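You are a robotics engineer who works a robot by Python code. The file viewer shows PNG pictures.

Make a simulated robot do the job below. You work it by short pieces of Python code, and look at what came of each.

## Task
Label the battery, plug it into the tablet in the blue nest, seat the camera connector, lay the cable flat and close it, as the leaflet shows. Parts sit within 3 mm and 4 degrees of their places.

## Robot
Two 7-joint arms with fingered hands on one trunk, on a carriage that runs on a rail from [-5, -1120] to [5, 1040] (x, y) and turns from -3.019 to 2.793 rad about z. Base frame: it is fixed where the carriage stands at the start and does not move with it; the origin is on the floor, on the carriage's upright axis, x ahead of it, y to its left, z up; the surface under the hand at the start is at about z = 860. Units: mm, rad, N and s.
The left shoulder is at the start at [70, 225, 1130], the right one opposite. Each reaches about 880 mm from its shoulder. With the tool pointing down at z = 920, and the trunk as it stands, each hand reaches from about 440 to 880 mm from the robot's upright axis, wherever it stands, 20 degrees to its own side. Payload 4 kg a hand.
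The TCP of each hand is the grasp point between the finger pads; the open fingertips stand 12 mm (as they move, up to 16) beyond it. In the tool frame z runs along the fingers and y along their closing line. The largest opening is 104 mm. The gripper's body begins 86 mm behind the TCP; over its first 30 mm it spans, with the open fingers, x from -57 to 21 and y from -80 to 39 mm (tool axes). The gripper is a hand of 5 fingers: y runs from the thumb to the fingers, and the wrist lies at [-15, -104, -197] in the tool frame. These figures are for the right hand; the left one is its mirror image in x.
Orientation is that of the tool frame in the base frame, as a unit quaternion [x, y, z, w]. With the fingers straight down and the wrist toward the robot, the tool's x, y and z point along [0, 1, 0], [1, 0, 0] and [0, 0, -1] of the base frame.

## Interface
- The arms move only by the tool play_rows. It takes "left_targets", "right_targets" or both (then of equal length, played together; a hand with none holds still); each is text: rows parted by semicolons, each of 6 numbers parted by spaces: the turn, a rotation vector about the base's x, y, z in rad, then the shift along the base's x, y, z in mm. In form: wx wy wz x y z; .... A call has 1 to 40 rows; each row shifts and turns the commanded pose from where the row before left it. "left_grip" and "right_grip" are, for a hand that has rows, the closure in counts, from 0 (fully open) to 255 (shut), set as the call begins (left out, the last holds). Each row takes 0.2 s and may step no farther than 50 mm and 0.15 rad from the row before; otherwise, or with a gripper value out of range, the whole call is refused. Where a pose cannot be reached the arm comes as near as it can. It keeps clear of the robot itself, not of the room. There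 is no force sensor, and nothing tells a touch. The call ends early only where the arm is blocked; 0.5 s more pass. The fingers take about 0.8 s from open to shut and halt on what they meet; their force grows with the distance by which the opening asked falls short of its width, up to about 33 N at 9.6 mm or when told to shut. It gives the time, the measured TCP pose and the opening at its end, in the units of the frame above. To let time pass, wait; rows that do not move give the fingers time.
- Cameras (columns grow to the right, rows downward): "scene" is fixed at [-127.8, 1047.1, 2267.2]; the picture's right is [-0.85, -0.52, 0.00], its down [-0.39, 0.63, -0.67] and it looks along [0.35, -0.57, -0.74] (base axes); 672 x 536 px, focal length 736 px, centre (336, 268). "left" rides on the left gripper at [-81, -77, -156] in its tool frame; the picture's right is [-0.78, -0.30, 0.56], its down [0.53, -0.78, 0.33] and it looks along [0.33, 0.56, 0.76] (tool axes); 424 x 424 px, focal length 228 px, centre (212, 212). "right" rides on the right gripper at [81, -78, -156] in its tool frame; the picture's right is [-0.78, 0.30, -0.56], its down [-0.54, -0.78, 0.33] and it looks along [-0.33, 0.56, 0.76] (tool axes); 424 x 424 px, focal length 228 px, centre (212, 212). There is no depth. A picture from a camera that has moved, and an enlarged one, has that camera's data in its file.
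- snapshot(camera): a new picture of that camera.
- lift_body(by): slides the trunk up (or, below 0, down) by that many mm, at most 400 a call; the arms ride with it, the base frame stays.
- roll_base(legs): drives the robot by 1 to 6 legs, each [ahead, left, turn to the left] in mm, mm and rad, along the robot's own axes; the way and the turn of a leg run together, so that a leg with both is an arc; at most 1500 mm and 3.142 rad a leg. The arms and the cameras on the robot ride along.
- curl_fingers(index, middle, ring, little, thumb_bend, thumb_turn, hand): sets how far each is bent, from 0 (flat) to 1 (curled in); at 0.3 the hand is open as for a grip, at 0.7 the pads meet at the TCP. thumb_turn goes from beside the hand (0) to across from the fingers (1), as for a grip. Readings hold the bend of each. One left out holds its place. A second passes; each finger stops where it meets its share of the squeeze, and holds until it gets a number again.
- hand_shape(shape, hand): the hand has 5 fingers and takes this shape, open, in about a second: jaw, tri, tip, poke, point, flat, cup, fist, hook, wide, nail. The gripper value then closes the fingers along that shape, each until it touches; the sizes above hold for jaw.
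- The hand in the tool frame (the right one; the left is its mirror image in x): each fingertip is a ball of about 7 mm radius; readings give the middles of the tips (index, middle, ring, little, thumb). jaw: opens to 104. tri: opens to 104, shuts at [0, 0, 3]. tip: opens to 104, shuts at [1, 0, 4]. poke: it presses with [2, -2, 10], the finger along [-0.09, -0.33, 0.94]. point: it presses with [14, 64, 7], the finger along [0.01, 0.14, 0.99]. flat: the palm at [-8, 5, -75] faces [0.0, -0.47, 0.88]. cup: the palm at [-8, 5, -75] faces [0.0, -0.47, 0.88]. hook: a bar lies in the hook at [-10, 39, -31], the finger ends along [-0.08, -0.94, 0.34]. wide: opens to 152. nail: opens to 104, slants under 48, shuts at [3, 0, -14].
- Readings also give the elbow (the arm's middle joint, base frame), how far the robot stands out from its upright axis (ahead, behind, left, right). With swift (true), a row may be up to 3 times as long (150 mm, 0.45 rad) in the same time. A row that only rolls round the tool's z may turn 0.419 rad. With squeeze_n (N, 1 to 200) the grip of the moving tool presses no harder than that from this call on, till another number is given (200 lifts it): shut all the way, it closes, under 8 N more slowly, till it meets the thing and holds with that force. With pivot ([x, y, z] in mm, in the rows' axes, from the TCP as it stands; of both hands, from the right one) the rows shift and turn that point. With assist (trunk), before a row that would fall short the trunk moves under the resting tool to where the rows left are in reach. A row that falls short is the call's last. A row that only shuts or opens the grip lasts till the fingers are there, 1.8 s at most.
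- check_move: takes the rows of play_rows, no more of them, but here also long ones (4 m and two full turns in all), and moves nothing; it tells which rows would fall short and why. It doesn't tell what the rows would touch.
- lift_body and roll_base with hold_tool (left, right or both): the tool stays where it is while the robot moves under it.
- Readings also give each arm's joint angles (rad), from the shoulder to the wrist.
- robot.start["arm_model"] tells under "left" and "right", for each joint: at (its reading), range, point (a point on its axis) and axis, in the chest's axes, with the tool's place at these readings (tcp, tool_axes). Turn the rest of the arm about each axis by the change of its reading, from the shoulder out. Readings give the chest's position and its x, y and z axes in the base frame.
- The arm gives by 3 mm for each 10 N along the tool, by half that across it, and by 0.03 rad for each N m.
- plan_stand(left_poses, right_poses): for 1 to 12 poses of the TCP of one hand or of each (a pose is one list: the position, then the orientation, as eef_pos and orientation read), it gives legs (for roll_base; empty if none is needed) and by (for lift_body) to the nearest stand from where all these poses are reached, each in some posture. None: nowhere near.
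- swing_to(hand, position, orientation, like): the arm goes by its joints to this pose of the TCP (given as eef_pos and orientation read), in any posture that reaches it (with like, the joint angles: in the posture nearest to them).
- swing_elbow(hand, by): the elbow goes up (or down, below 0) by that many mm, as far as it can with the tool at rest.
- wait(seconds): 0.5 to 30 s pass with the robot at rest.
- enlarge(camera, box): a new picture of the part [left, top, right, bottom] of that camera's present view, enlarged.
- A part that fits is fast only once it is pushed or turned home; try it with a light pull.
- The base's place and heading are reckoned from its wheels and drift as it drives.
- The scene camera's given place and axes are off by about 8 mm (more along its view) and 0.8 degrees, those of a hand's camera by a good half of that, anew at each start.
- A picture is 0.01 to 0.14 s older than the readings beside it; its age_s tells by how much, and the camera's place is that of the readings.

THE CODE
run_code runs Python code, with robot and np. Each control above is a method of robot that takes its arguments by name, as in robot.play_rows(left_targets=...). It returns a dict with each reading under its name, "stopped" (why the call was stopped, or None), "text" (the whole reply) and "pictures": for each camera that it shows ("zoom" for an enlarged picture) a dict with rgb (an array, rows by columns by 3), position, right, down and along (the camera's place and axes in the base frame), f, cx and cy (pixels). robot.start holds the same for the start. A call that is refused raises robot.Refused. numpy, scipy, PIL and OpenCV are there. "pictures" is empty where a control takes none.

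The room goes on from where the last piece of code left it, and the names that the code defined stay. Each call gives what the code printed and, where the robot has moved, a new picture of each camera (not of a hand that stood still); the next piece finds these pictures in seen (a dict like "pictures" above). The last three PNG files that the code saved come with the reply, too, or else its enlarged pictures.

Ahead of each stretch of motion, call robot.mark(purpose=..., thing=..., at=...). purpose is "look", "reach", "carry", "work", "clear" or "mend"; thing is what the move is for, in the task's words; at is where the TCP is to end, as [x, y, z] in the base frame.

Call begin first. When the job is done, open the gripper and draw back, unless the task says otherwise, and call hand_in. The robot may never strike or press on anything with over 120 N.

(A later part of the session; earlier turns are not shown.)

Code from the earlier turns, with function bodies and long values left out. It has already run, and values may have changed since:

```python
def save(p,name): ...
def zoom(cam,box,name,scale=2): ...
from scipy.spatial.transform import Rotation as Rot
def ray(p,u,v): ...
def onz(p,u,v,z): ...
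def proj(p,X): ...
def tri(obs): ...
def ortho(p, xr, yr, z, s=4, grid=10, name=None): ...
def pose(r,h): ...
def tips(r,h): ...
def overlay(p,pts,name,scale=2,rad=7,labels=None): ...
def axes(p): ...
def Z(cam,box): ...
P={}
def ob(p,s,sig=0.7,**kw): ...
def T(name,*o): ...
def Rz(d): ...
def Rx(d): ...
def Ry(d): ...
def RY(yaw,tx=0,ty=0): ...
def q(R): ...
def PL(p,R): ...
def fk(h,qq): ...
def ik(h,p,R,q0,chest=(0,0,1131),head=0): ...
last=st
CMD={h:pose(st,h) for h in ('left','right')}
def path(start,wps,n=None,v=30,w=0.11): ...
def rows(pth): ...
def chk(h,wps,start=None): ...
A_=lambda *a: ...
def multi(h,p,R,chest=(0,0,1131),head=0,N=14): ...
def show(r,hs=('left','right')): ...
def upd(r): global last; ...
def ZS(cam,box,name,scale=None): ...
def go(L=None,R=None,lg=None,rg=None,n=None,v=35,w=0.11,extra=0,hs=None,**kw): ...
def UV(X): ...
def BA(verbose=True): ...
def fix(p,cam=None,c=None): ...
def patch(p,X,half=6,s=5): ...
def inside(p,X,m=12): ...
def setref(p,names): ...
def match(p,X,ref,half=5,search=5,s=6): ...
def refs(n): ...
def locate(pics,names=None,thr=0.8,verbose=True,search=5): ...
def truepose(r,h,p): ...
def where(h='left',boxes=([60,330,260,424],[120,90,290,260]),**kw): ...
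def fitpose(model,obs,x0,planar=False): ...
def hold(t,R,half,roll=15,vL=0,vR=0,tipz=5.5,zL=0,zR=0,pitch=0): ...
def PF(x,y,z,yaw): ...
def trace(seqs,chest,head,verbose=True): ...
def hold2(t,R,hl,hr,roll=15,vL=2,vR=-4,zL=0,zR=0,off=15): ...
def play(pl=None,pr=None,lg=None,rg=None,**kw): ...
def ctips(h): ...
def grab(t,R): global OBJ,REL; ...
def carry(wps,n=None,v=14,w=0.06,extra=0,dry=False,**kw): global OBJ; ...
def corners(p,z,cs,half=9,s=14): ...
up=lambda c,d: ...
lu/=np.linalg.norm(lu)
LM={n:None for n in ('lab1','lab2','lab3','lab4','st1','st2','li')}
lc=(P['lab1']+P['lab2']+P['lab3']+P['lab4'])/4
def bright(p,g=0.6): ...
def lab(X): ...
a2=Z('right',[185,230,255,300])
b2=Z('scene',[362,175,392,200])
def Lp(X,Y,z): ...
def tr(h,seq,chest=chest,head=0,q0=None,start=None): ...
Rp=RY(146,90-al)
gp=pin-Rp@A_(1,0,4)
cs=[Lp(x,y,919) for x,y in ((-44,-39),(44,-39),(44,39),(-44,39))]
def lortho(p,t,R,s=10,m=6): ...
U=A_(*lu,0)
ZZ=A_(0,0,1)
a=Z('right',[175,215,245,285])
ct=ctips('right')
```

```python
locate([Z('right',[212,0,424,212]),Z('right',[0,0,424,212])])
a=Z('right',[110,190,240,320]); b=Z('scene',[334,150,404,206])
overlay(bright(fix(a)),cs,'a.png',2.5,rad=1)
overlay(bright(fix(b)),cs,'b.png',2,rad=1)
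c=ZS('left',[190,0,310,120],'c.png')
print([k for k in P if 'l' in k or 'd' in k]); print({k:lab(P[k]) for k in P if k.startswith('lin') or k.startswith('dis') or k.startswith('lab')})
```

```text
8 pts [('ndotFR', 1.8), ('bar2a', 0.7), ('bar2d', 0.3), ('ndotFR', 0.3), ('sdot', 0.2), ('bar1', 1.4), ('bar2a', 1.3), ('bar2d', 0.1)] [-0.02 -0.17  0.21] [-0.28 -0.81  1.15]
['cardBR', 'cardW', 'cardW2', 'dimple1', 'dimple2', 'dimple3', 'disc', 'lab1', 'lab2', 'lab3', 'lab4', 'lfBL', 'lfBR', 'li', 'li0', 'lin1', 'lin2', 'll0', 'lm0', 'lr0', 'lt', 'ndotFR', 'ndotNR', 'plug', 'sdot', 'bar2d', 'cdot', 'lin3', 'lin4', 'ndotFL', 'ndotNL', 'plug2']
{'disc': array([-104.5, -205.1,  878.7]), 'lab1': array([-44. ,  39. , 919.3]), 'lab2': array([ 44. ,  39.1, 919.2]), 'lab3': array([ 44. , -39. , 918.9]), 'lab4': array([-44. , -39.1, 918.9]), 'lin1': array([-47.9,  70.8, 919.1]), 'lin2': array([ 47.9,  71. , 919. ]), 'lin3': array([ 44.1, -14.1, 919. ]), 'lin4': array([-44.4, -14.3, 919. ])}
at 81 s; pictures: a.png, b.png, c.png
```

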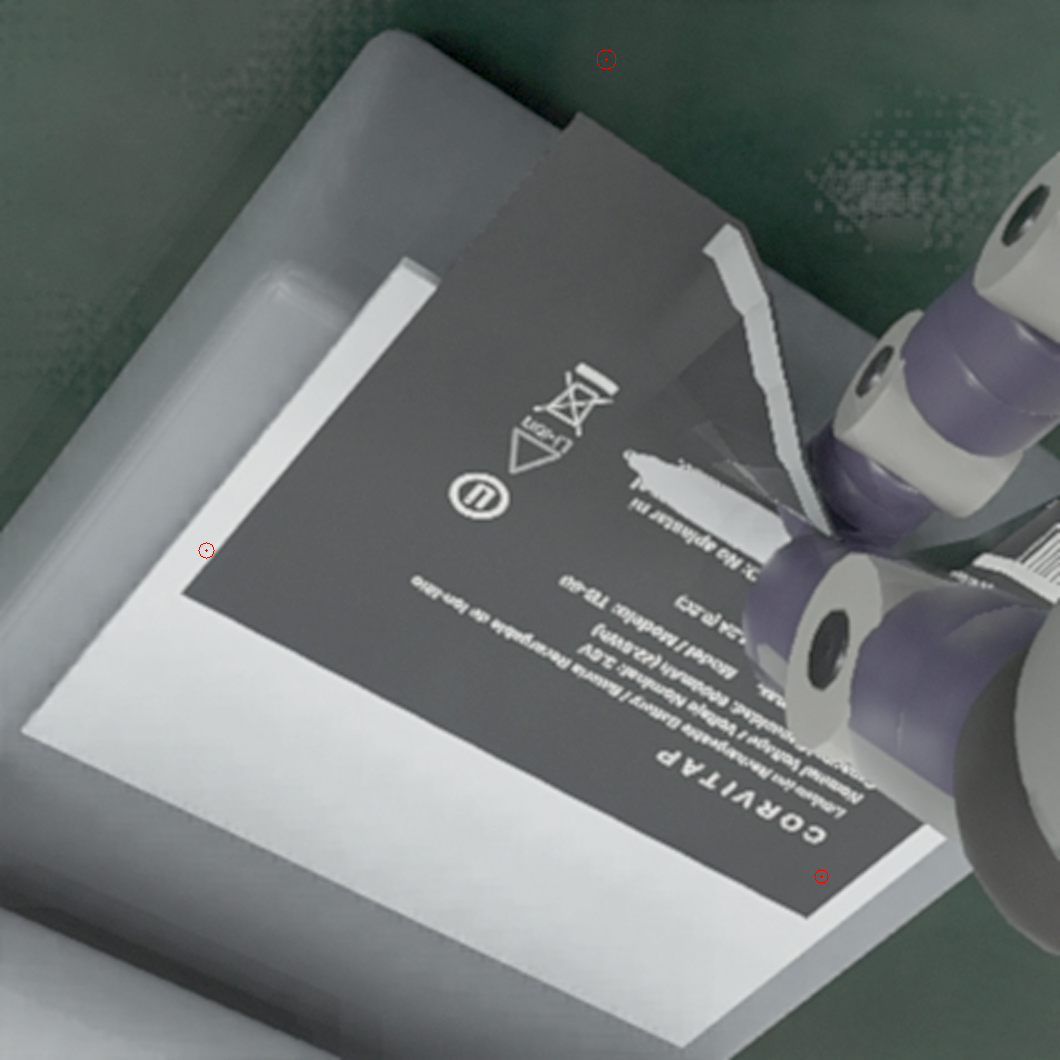

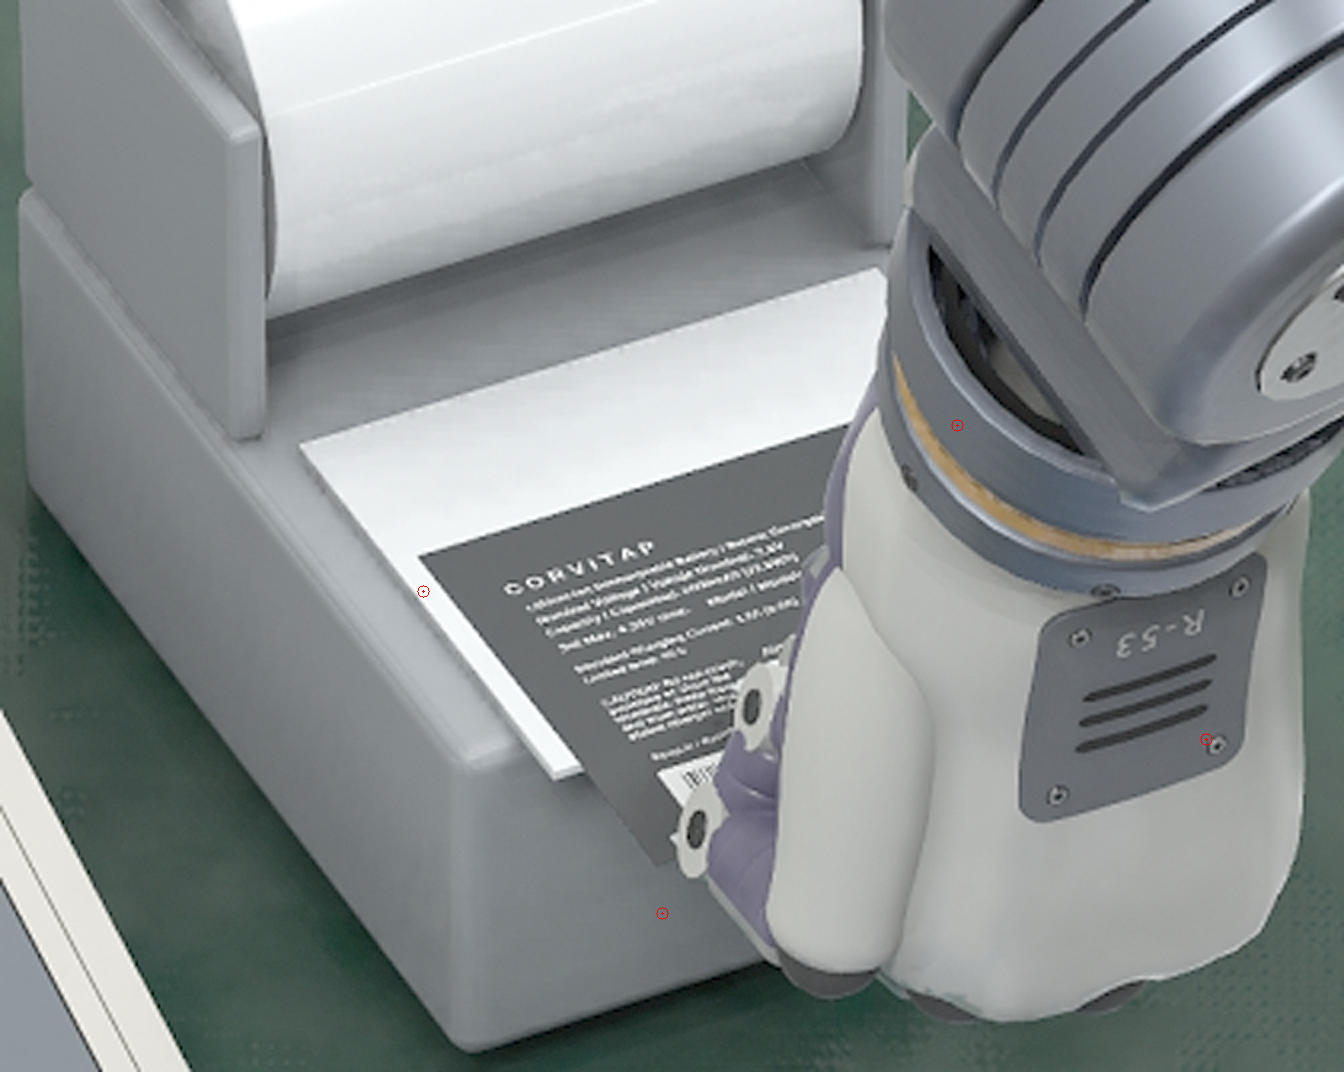

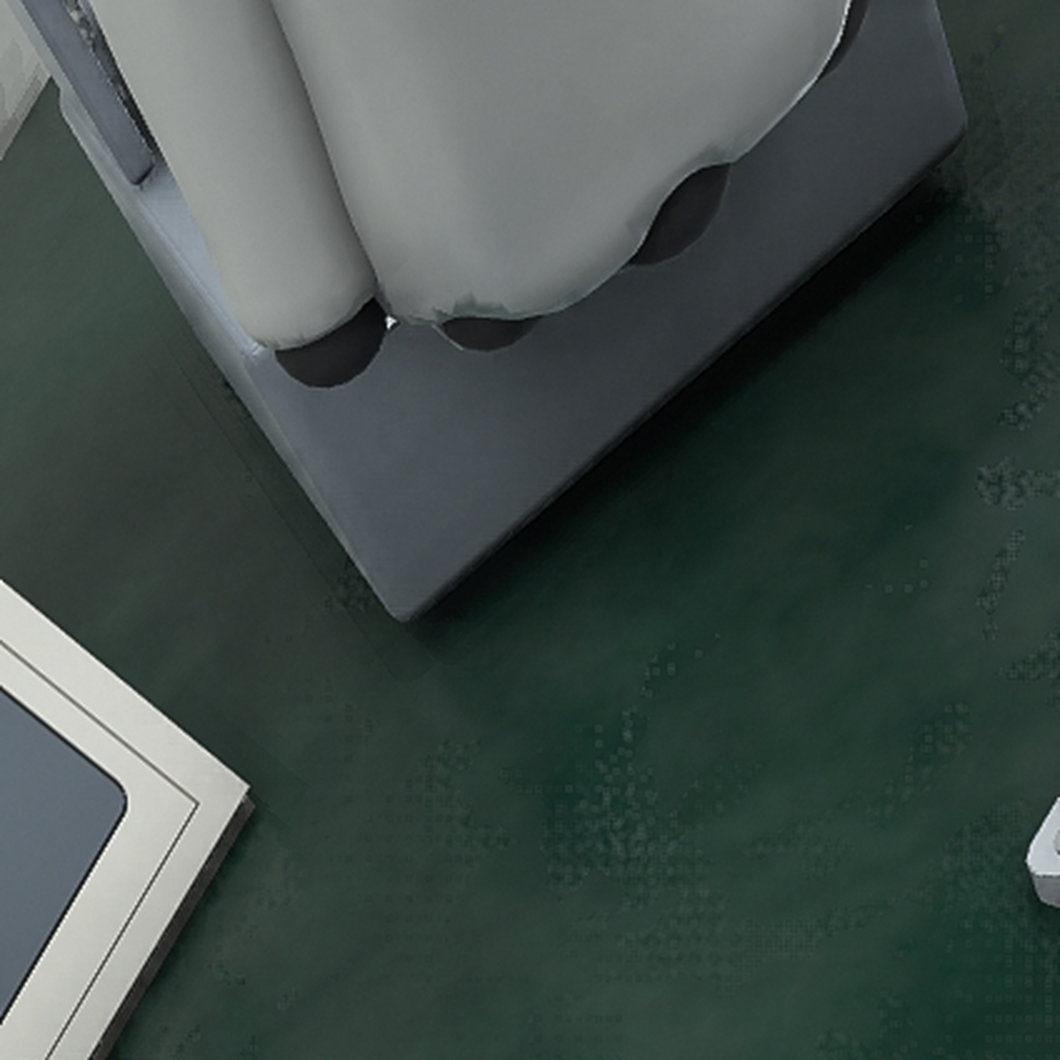

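```python
M=dict(LM); M['lin1']=A_(-47.9,70.9,0); M['lin2']=A_(47.9,70.9,0)
t,R=fitpose(M,[(a,2.5,{'lab1':(807,918),'lab2':(183,593),'lab3':(580,112),'lin1':(681,1047),'lin2':(22,732),'li':(479,496)}),(b,2,{'lab1':(418,556),'lab4':(656,868),'lin1':(299,445),'lin2':(879,267)})],[*lc,-124,0,0])
print(lab(t),lab(t+R@A_(0,-13,0)))
```

```text
pose [ 593.86 -346.86  924.77 -124.02   -0.12   -1.96] rms px 0.79
[  0.2   2.7 924.8] [  0.2 -10.3 925.2]
at 81 s; pictures: none, as the robot has not moved
```

```python
r=go(R=[(Lp(-2,-24,938.5),Rp),(Lp(-2,-31,932.5),Rp),(Lp(-2,-41,930.5),Rp)],n=7,squeeze_n=20)
locate([Z('right',[212,0,424,212]),Z('right',[0,0,424,212])])
a=Z('right',[110,200,250,340]); b=Z('scene',[340,155,410,211])
overlay(bright(fix(a)),cs,'a.png',2.5,rad=1)
overlay(bright(fix(b)),cs,'b.png',2,rad=1)
```

```text
rows 7
t 82.9 stopped None
right [ 566.4 -325.5  928.5] err [ 7.53 -4.84 -2.  ] [-0.15 -0.21 -0.21] gap 0.0 q [1.587, 0.843, -2.117, 1.817, 0.983, -1.108, -1.321] elbow [307.0, -468.7, 1281.3]
   tips [[2.0, 0.9, 3.3], [-9.2, -2.2, -58.8], [-24.8, -3.6, -66.1], [-37.0, -5.7, -71.4], [-0.1, -7.5, 1.8]] [0.71, 1.0, 1.0, 1.0, 0.7, 1.0]
10 pts [('ndotFR', 1.1), ('bar2a', 0.6), ('bar2d', 0.8), ('ndotFR', 0.5), ('sdot', 0.2), ('bar1', 2.0), ('bar2a', 0.7), ('bar2d', 0.3), ('lin1', 0.5), ('lin2', 1.1)] [ 0.09 -0.06  0.13] [ 0.7  -1.1   1.88]
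at 83 s; pictures: scene, right, a.png, b.png
```

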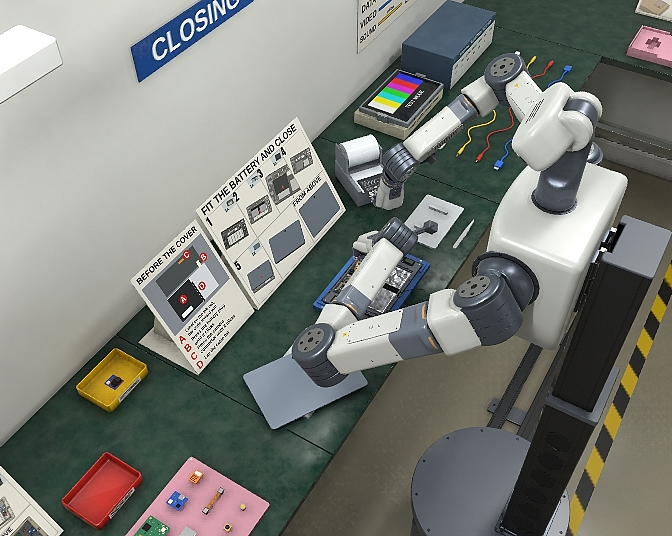

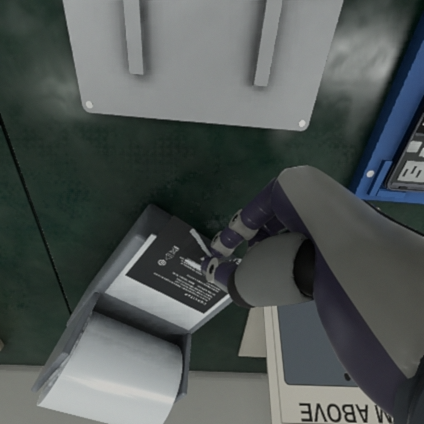

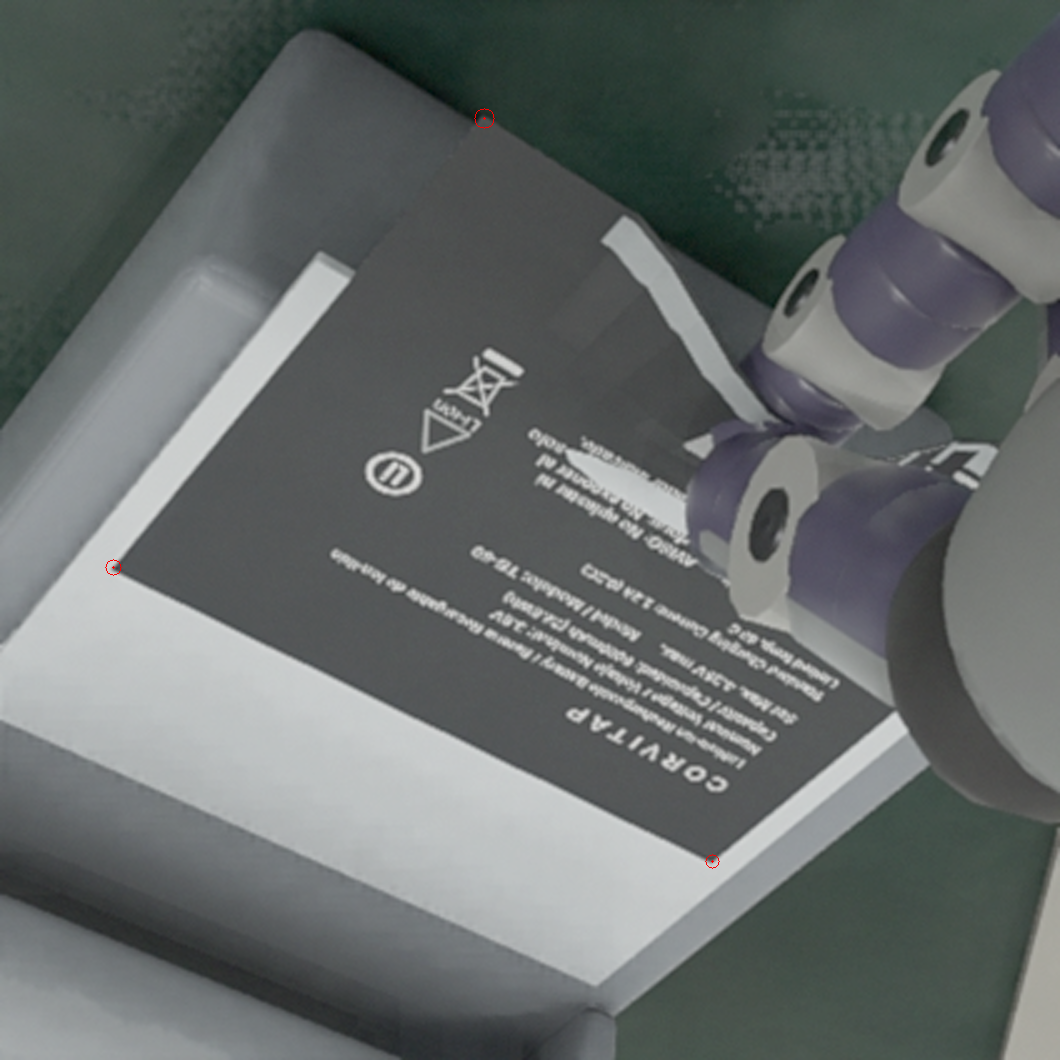

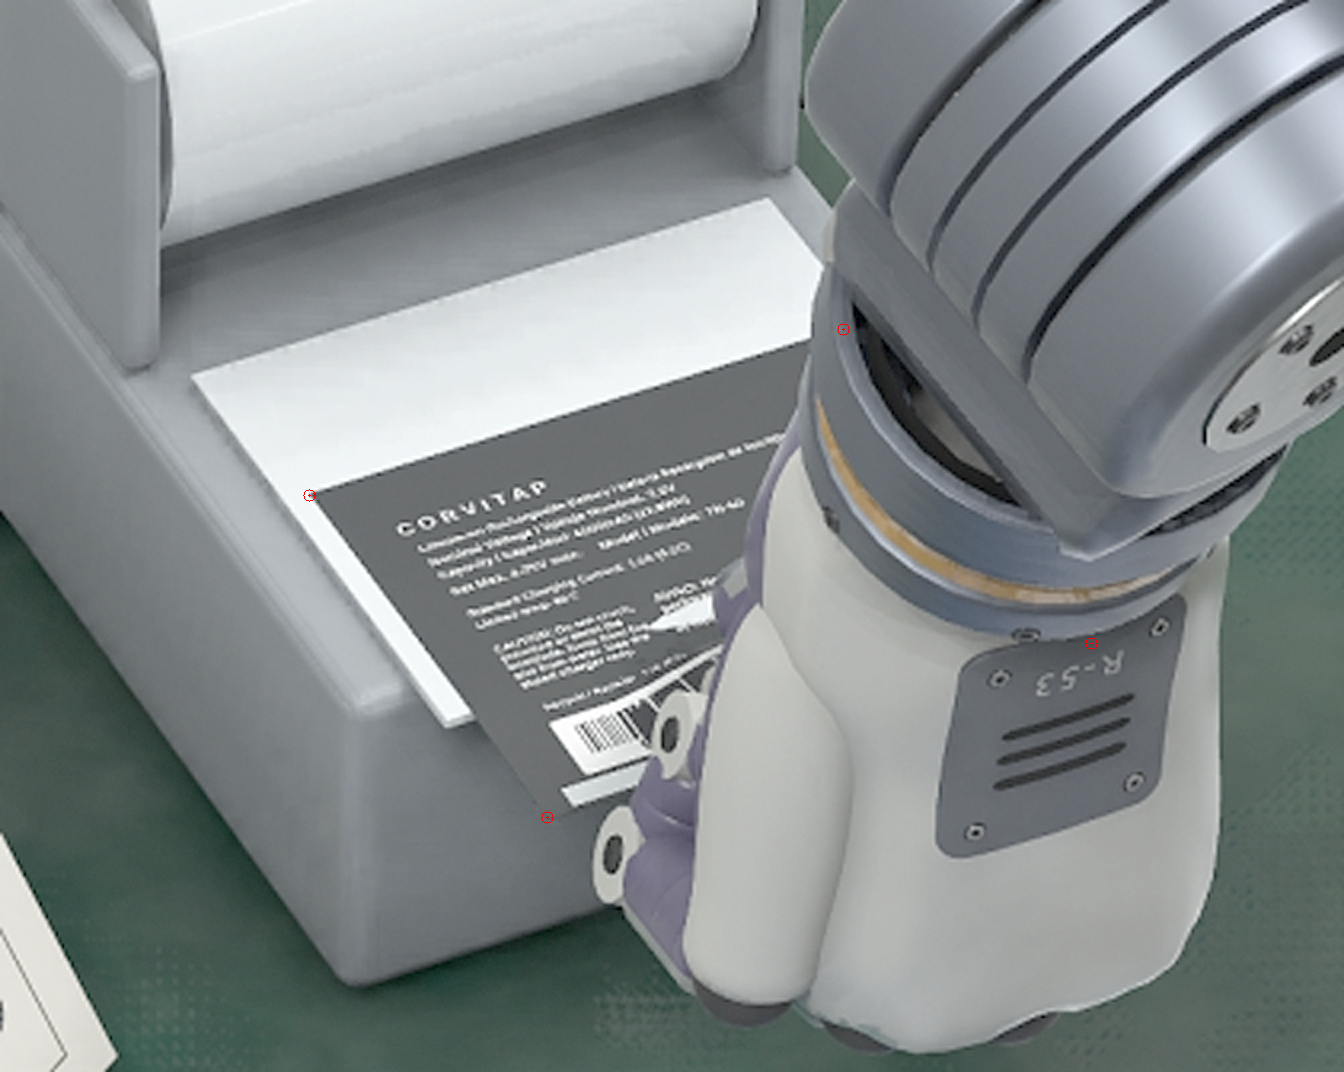

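```python
print(last['text'])
tp,tR=truepose(last,'right',a); print('true',lab(tp),'cmd',lab(CMD['right'][0]),'in tool',Rp.T@(tp-CMD['right'][0]),np.degrees(Rot.from_matrix(Rp.T@tR).as_rotvec()))
# the state under the side pinch
print(lab(T('weeeL',(a2,2.5,413,952),(b2,2,963,452))),lab(T('weeeR',(a2,2.5,398,1042),(b2,2,1010,435))))
print(lab(T('bcTR',(a2,2.5,405,586),(b2,2,815,572))),lab(T('strR',(a2,2.5,242,822),(b2,2,1078,480))))
c=Z('right',[170,215,240,285]); overlay(bright(fix(c)),[tp+tR@np.array(last['right_fingertips'][i]) for i in (0,4)],'c.png',2.5)
```

```text
time_s: 82.9
left_eef_pos: [427.4, -47.1, 949.2]
left_orientation: [0.875, 0.485, -0.001, 0.0]
left_finger_gap: 17.3
left_shape: tip
left_bend: [0.61, 0.93, 0.95, 0.96, 0.63, 1.0]
left_fingertips: [[-0.4, 17.3, 4.0], [8.3, -4.1, -47.7], [25.2, -7.9, -55.1], [35.6, -8.0, -62.0], [-0.2, -18.6, 3.2]]
left_joint angles: [0.962, 0.405, -1.431, 2.084, 0.473, -1.396, 1.038]
left_elbow: [333.3, 340.4, 1104.9]
right_eef_pos: [566.4, -325.5, 928.5]
right_orientation: [-0.405, 0.765, -0.444, 0.235]
right_finger_gap: 0.0
right_shape: tip
right_bend: [0.71, 1.0, 1.0, 1.0, 0.7, 1.0]
right_fingertips: [[2.0, 0.9, 3.3], [-9.2, -2.2, -58.8], [-24.8, -3.6, -66.1], [-37.0, -5.7, -71.4], [-0.1, -7.5, 1.8]]
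right_joint angles: [1.587, 0.843, -2.117, 1.817, 0.983, -1.108, -1.321]
right_elbow: [307.0, -468.7, 1281.3]
right joints allow a turn about the tool's z of: [5.411, -2.269]
trunk travel left (down, up): [-785.0, 155.0]
robot x, y, heading: [1.9, 1.1, 0.0]
stands out: [585.0, 228.0, 1261.0, 1340.0]
chest position: [2.8, -2.0, 1286.3]
chest axes: [[1.0, 0.0, -0.0025], [0.0, 1.0, 0.0014], [0.0025, -0.0014, 1.0]]
true [ -2.4 -32.5 926.1] cmd [ -2.  -41.  930.5] in tool [-0.45 -0.47  9.53] [0.18 0.33 0.13]
weeeL [ 566.62 -355.71  921.66] [0.05 0.05]
weeeR [ 564.34 -359.7   921.89] [0.2 0.2]
[ 22.7 -15.  921.7] [ 27.3 -14.7 921.9]
bcTR [ 571.3  -337.44  919.67] [0.12 0.12]
strR [ 551.69 -347.59  931.38] [0.28 0.28]
[  5.  -21.3 919.7] [ 24.3 -31.9 931.4]
at 83 s; pictures: c.png
```

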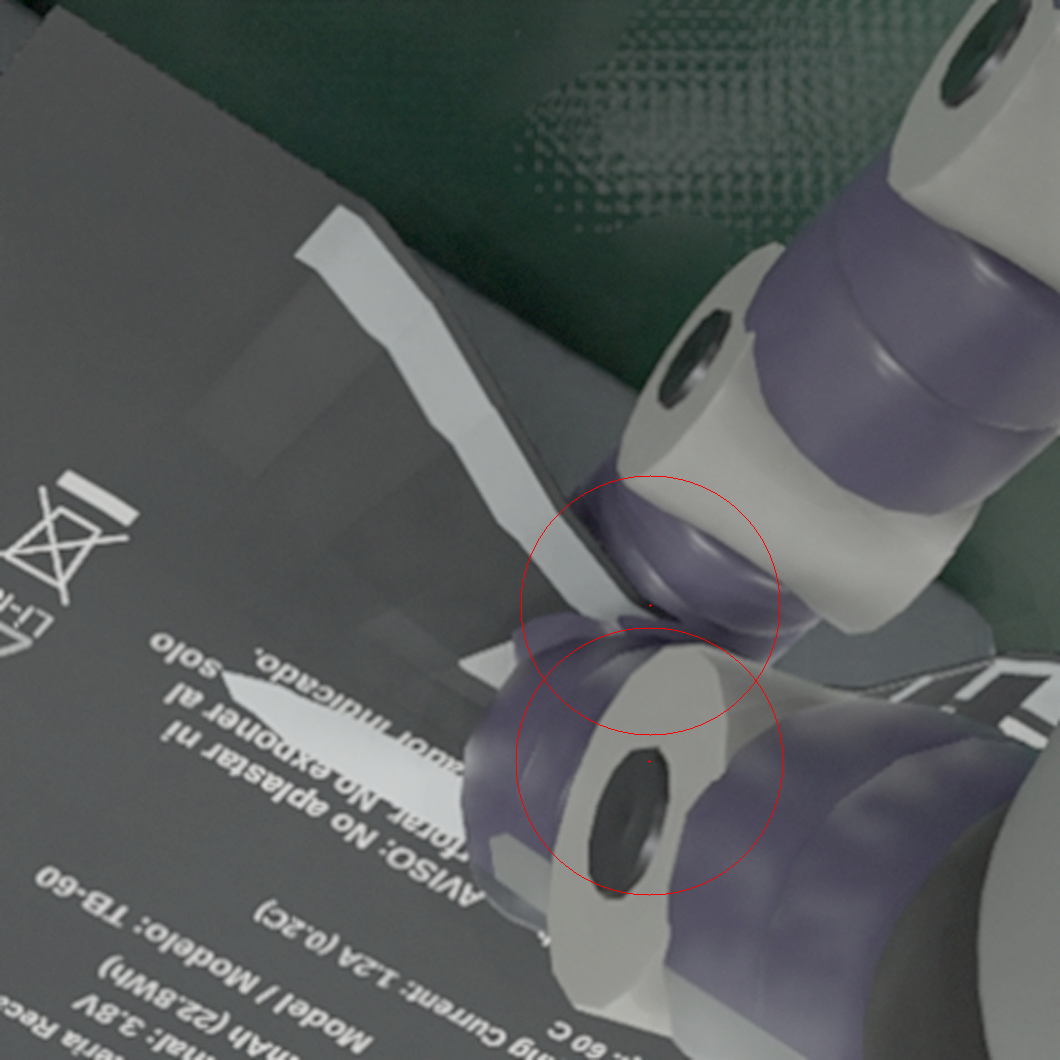

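```python
r=upd(robot.wait(seconds=2)); show(r,['right']); print(r['chest position'],r['chest axes']) if 'chest position' in r else print(r.keys())
a=Z('right',[110,200,250,340]); 
overlay(bright(fix(a)),cs,'a.png',2.5,rad=1)
```

```text
t 84.9 stopped None
right [ 567.4 -324.7  928.2] err [ 8.53 -4.04 -2.3 ] [-0.15  0.01 -0.28] gap 0.0 q [1.587, 0.843, -2.119, 1.817, 0.983, -1.108, -1.321] elbow [308.4, -470.1, 1282.2]
   tips [[2.1, 0.7, 2.7], [-9.2, -2.2, -58.8], [-24.8, -3.6, -66.1], [-37.0, -5.7, -71.4], [-0.1, -8.0, 2.1]] [0.71, 1.0, 1.0, 1.0, 0.69, 1.0]
[2.8, -2.0, 1286.4] [[1.0, 0.0, -0.0025], [0.0, 1.0, 0.0014], [0.0025, -0.0014, 1.0]]
at 85 s; pictures: scene, a.png
```

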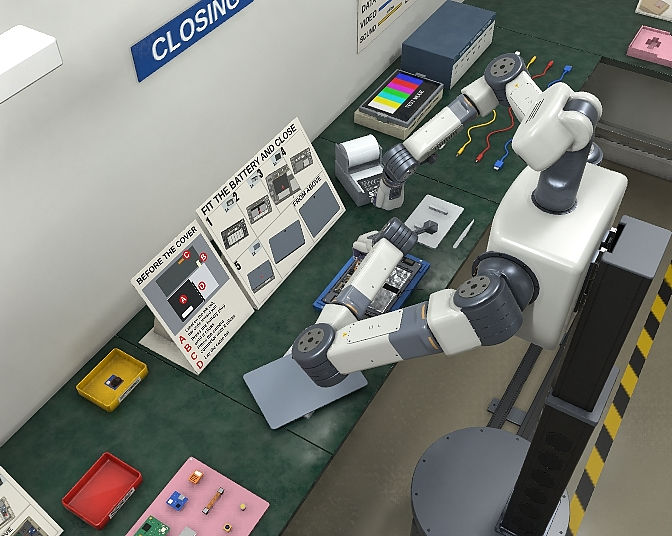

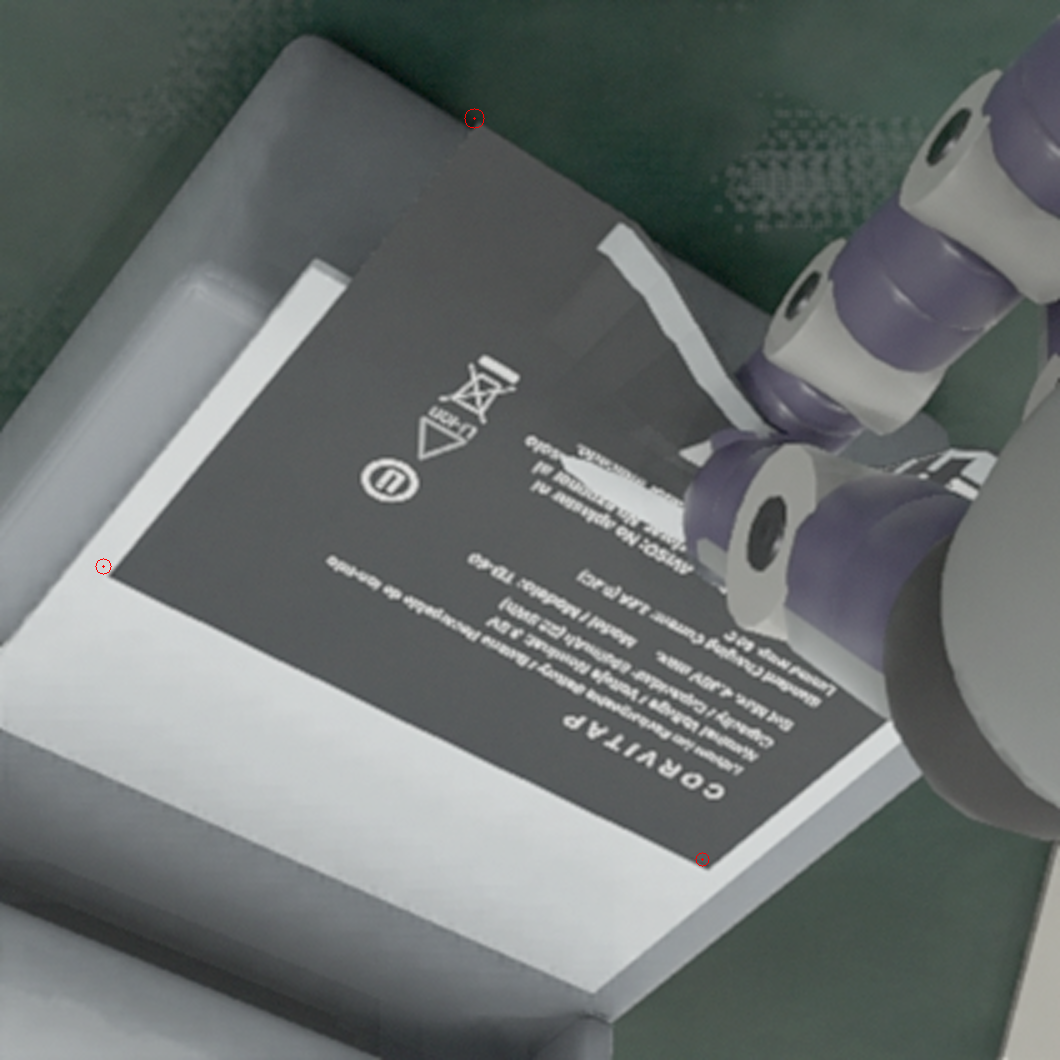

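```python
def peel(th,al,r,X=-1,hY=-13,hz=919,off=(1,-2,3)):
    R=RY(146,90-al); return (Lp(X,hY-r*np.cos(np.radians(th)),hz+r*np.sin(np.radians(th)))-R@A_(*off),R)
wp=[peel(38,36,18),peel(60,52,18),peel(82,68,18.5),peel(102,80,22)]
for w in wp: print(lab(w[0]))
chk('right',wp)
r=go(R=wp,n=12)
print(r['chest position'],r['chest axes'])
a=Z('right',[110,200,290,380]); b=Z('scene',[340,150,410,206])
overlay(bright(fix(a)),cs,'a.png',2.5,rad=1)
overlay(bright(fix(b)),cs,'b.png',2,rad=1)
c=ZS('left',[190,0,310,120],'c.png')
```

```text
[ -2.  -30.8 930.2]
[ -2.  -25.4 935.7]
[ -2.  -18.6 939.4]
[ -2.  -10.9 943.1]
every row is in reach
right fingertips at the last pose, as now bent (base frame): [[582.0, -339.0, 940.0], [582.0, -325.0, 1002.0], [591.0, -312.0, 1009.0], [599.0, -303.0, 1014.0], [590.0, -342.0, 943.0]]
rows 12
t 87.7 stopped None
right [ 582.6 -336.5  939.8] err [-1.22  0.98 -3.33] [0.58 0.58 0.28] gap 0.0 q [1.452, 0.653, -1.845, 0.902, 2.066, -1.581, -2.37] elbow [352.4, -415.9, 1254.9]
   tips [[2.1, 0.7, 2.7], [-9.2, -2.2, -58.8], [-24.8, -3.6, -66.1], [-37.0, -5.7, -71.4], [-0.1, -8.0, 2.1]] [0.71, 1.0, 1.0, 1.0, 0.69, 1.0]
[0.6, -0.4, 1290.6] [[1.0, 0.0, -0.0002], [0.0, 1.0, -0.0001], [0.0002, 0.0001, 1.0]]
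at 88 s; pictures: scene, right, a.png, b.png, c.png
```

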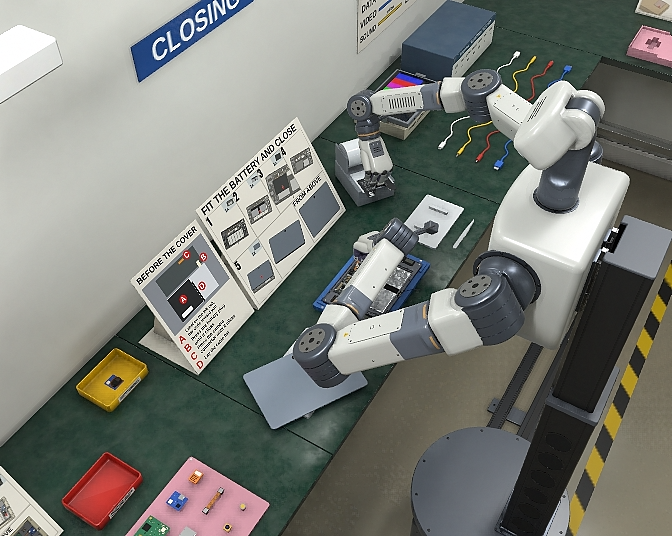

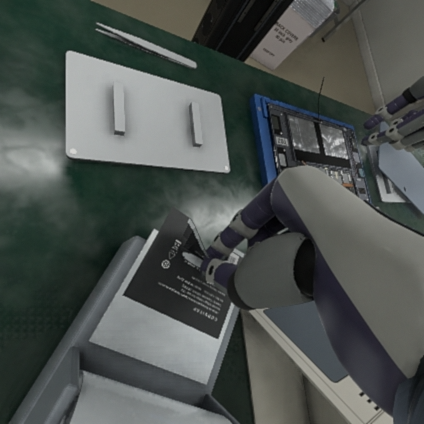

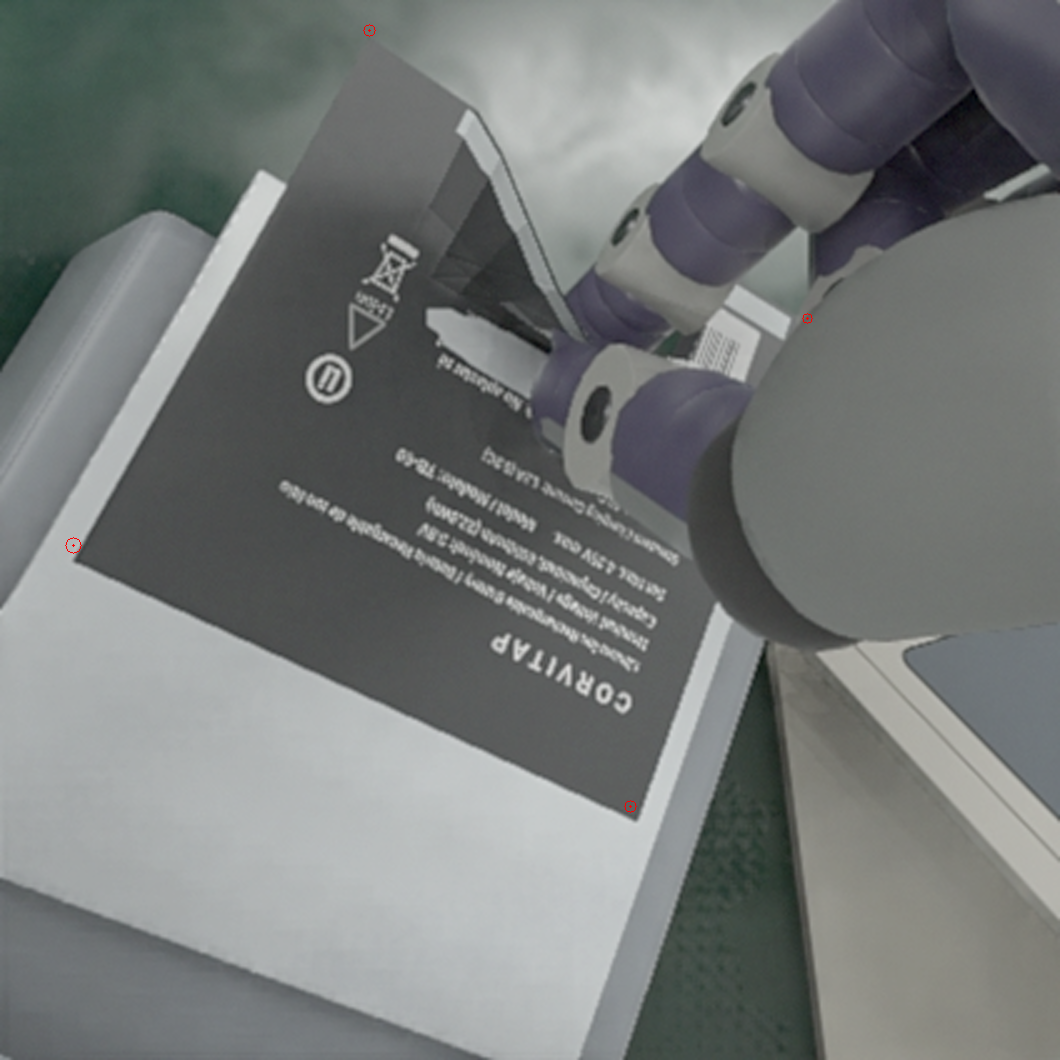

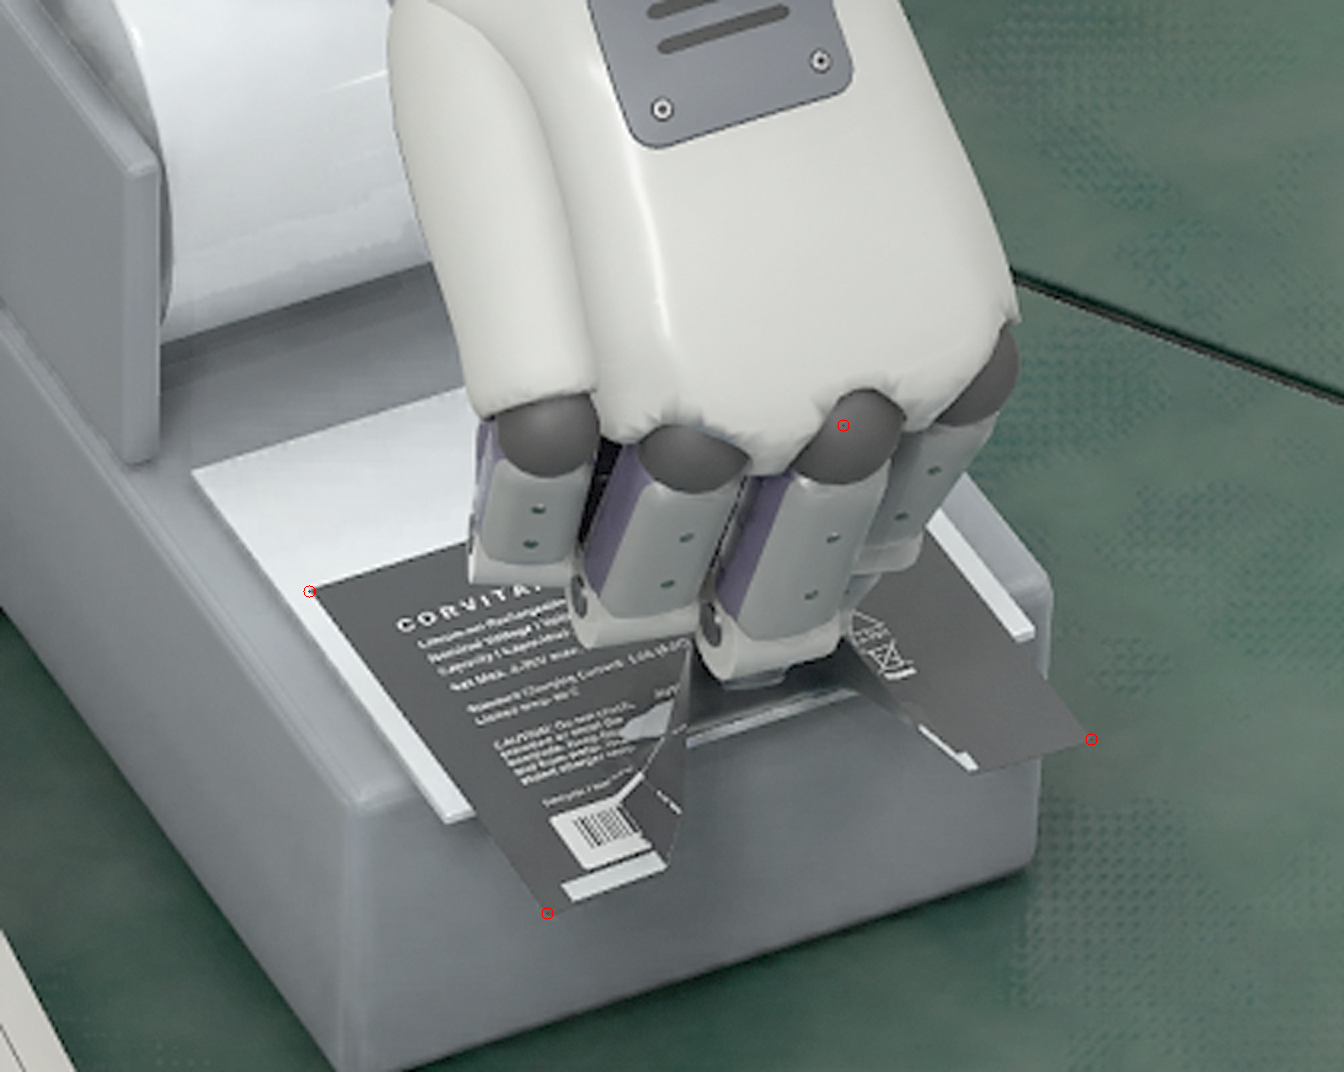

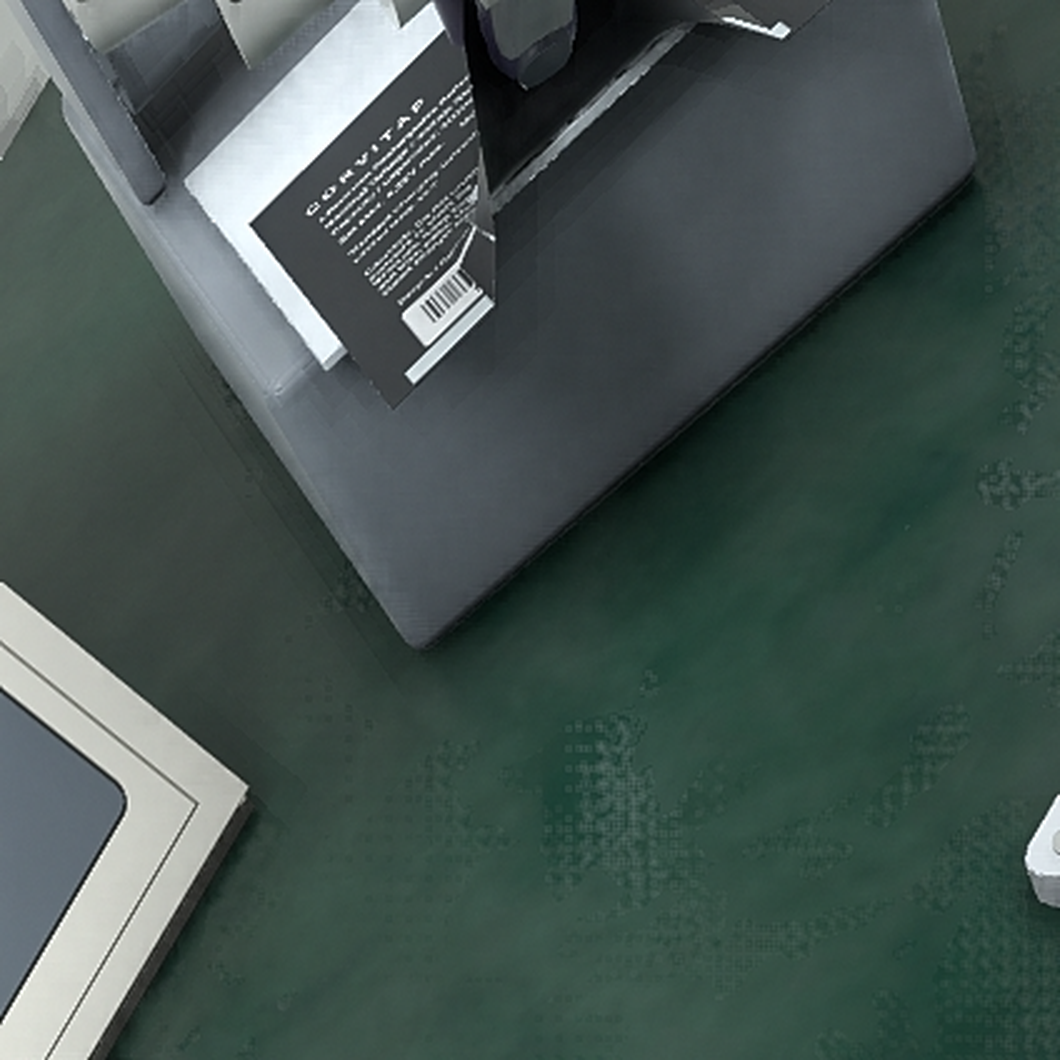

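```python
wp=[peel(82,68,18.3),peel(58,50,18),peel(32,32,18),peel(12,22,19),peel(7,20,33)]
for w in wp: print(lab(w[0]))
chk('right',wp)
r=go(R=wp,n=16)
print(r['chest position'],r['chest axes'])
a=Z('right',[90,190,270,370]); b=Z('scene',[340,150,410,206])
overlay(bright(fix(a)),cs,'a.png',2.5,rad=1)
overlay(bright(fix(b)),cs,'b.png',2,rad=1)
```

```text
[ -2.  -18.5 939.2]
[ -2.  -26.  935.3]
[ -2.  -31.9 928.4]
[ -2.  -35.1 922.2]
[ -2.  -49.3 922.2]
every row is in reach
right fingertips at the last pose, as now bent (base frame): [[553.0, -319.0, 920.0], [512.0, -278.0, 944.0], [516.0, -261.0, 949.0], [519.0, -249.0, 952.0], [556.0, -318.0, 929.0]]
rows 16
t 91.4 stopped None
right [ 561.1 -321.4  921.2] err [ 9.07 -5.35 -0.97] [ 0.17 -0.6   0.1 ] gap 0.0 q [1.527, 0.801, -2.175, 1.876, 0.684, -1.175, -1.077] elbow [318.0, -458.8, 1268.2]
   tips [[2.1, 0.7, 2.7], [-9.2, -2.2, -58.8], [-24.8, -3.6, -66.1], [-37.0, -5.7, -71.4], [-0.1, -8.0, 2.1]] [0.71, 1.0, 1.0, 1.0, 0.69, 1.0]
[3.2, -2.4, 1291.8] [[1.0, -0.0001, -0.0027], [0.0001, 1.0, 0.0017], [0.0027, -0.0017, 1.0]]
at 91 s; pictures: scene, right, a.png, b.png
```

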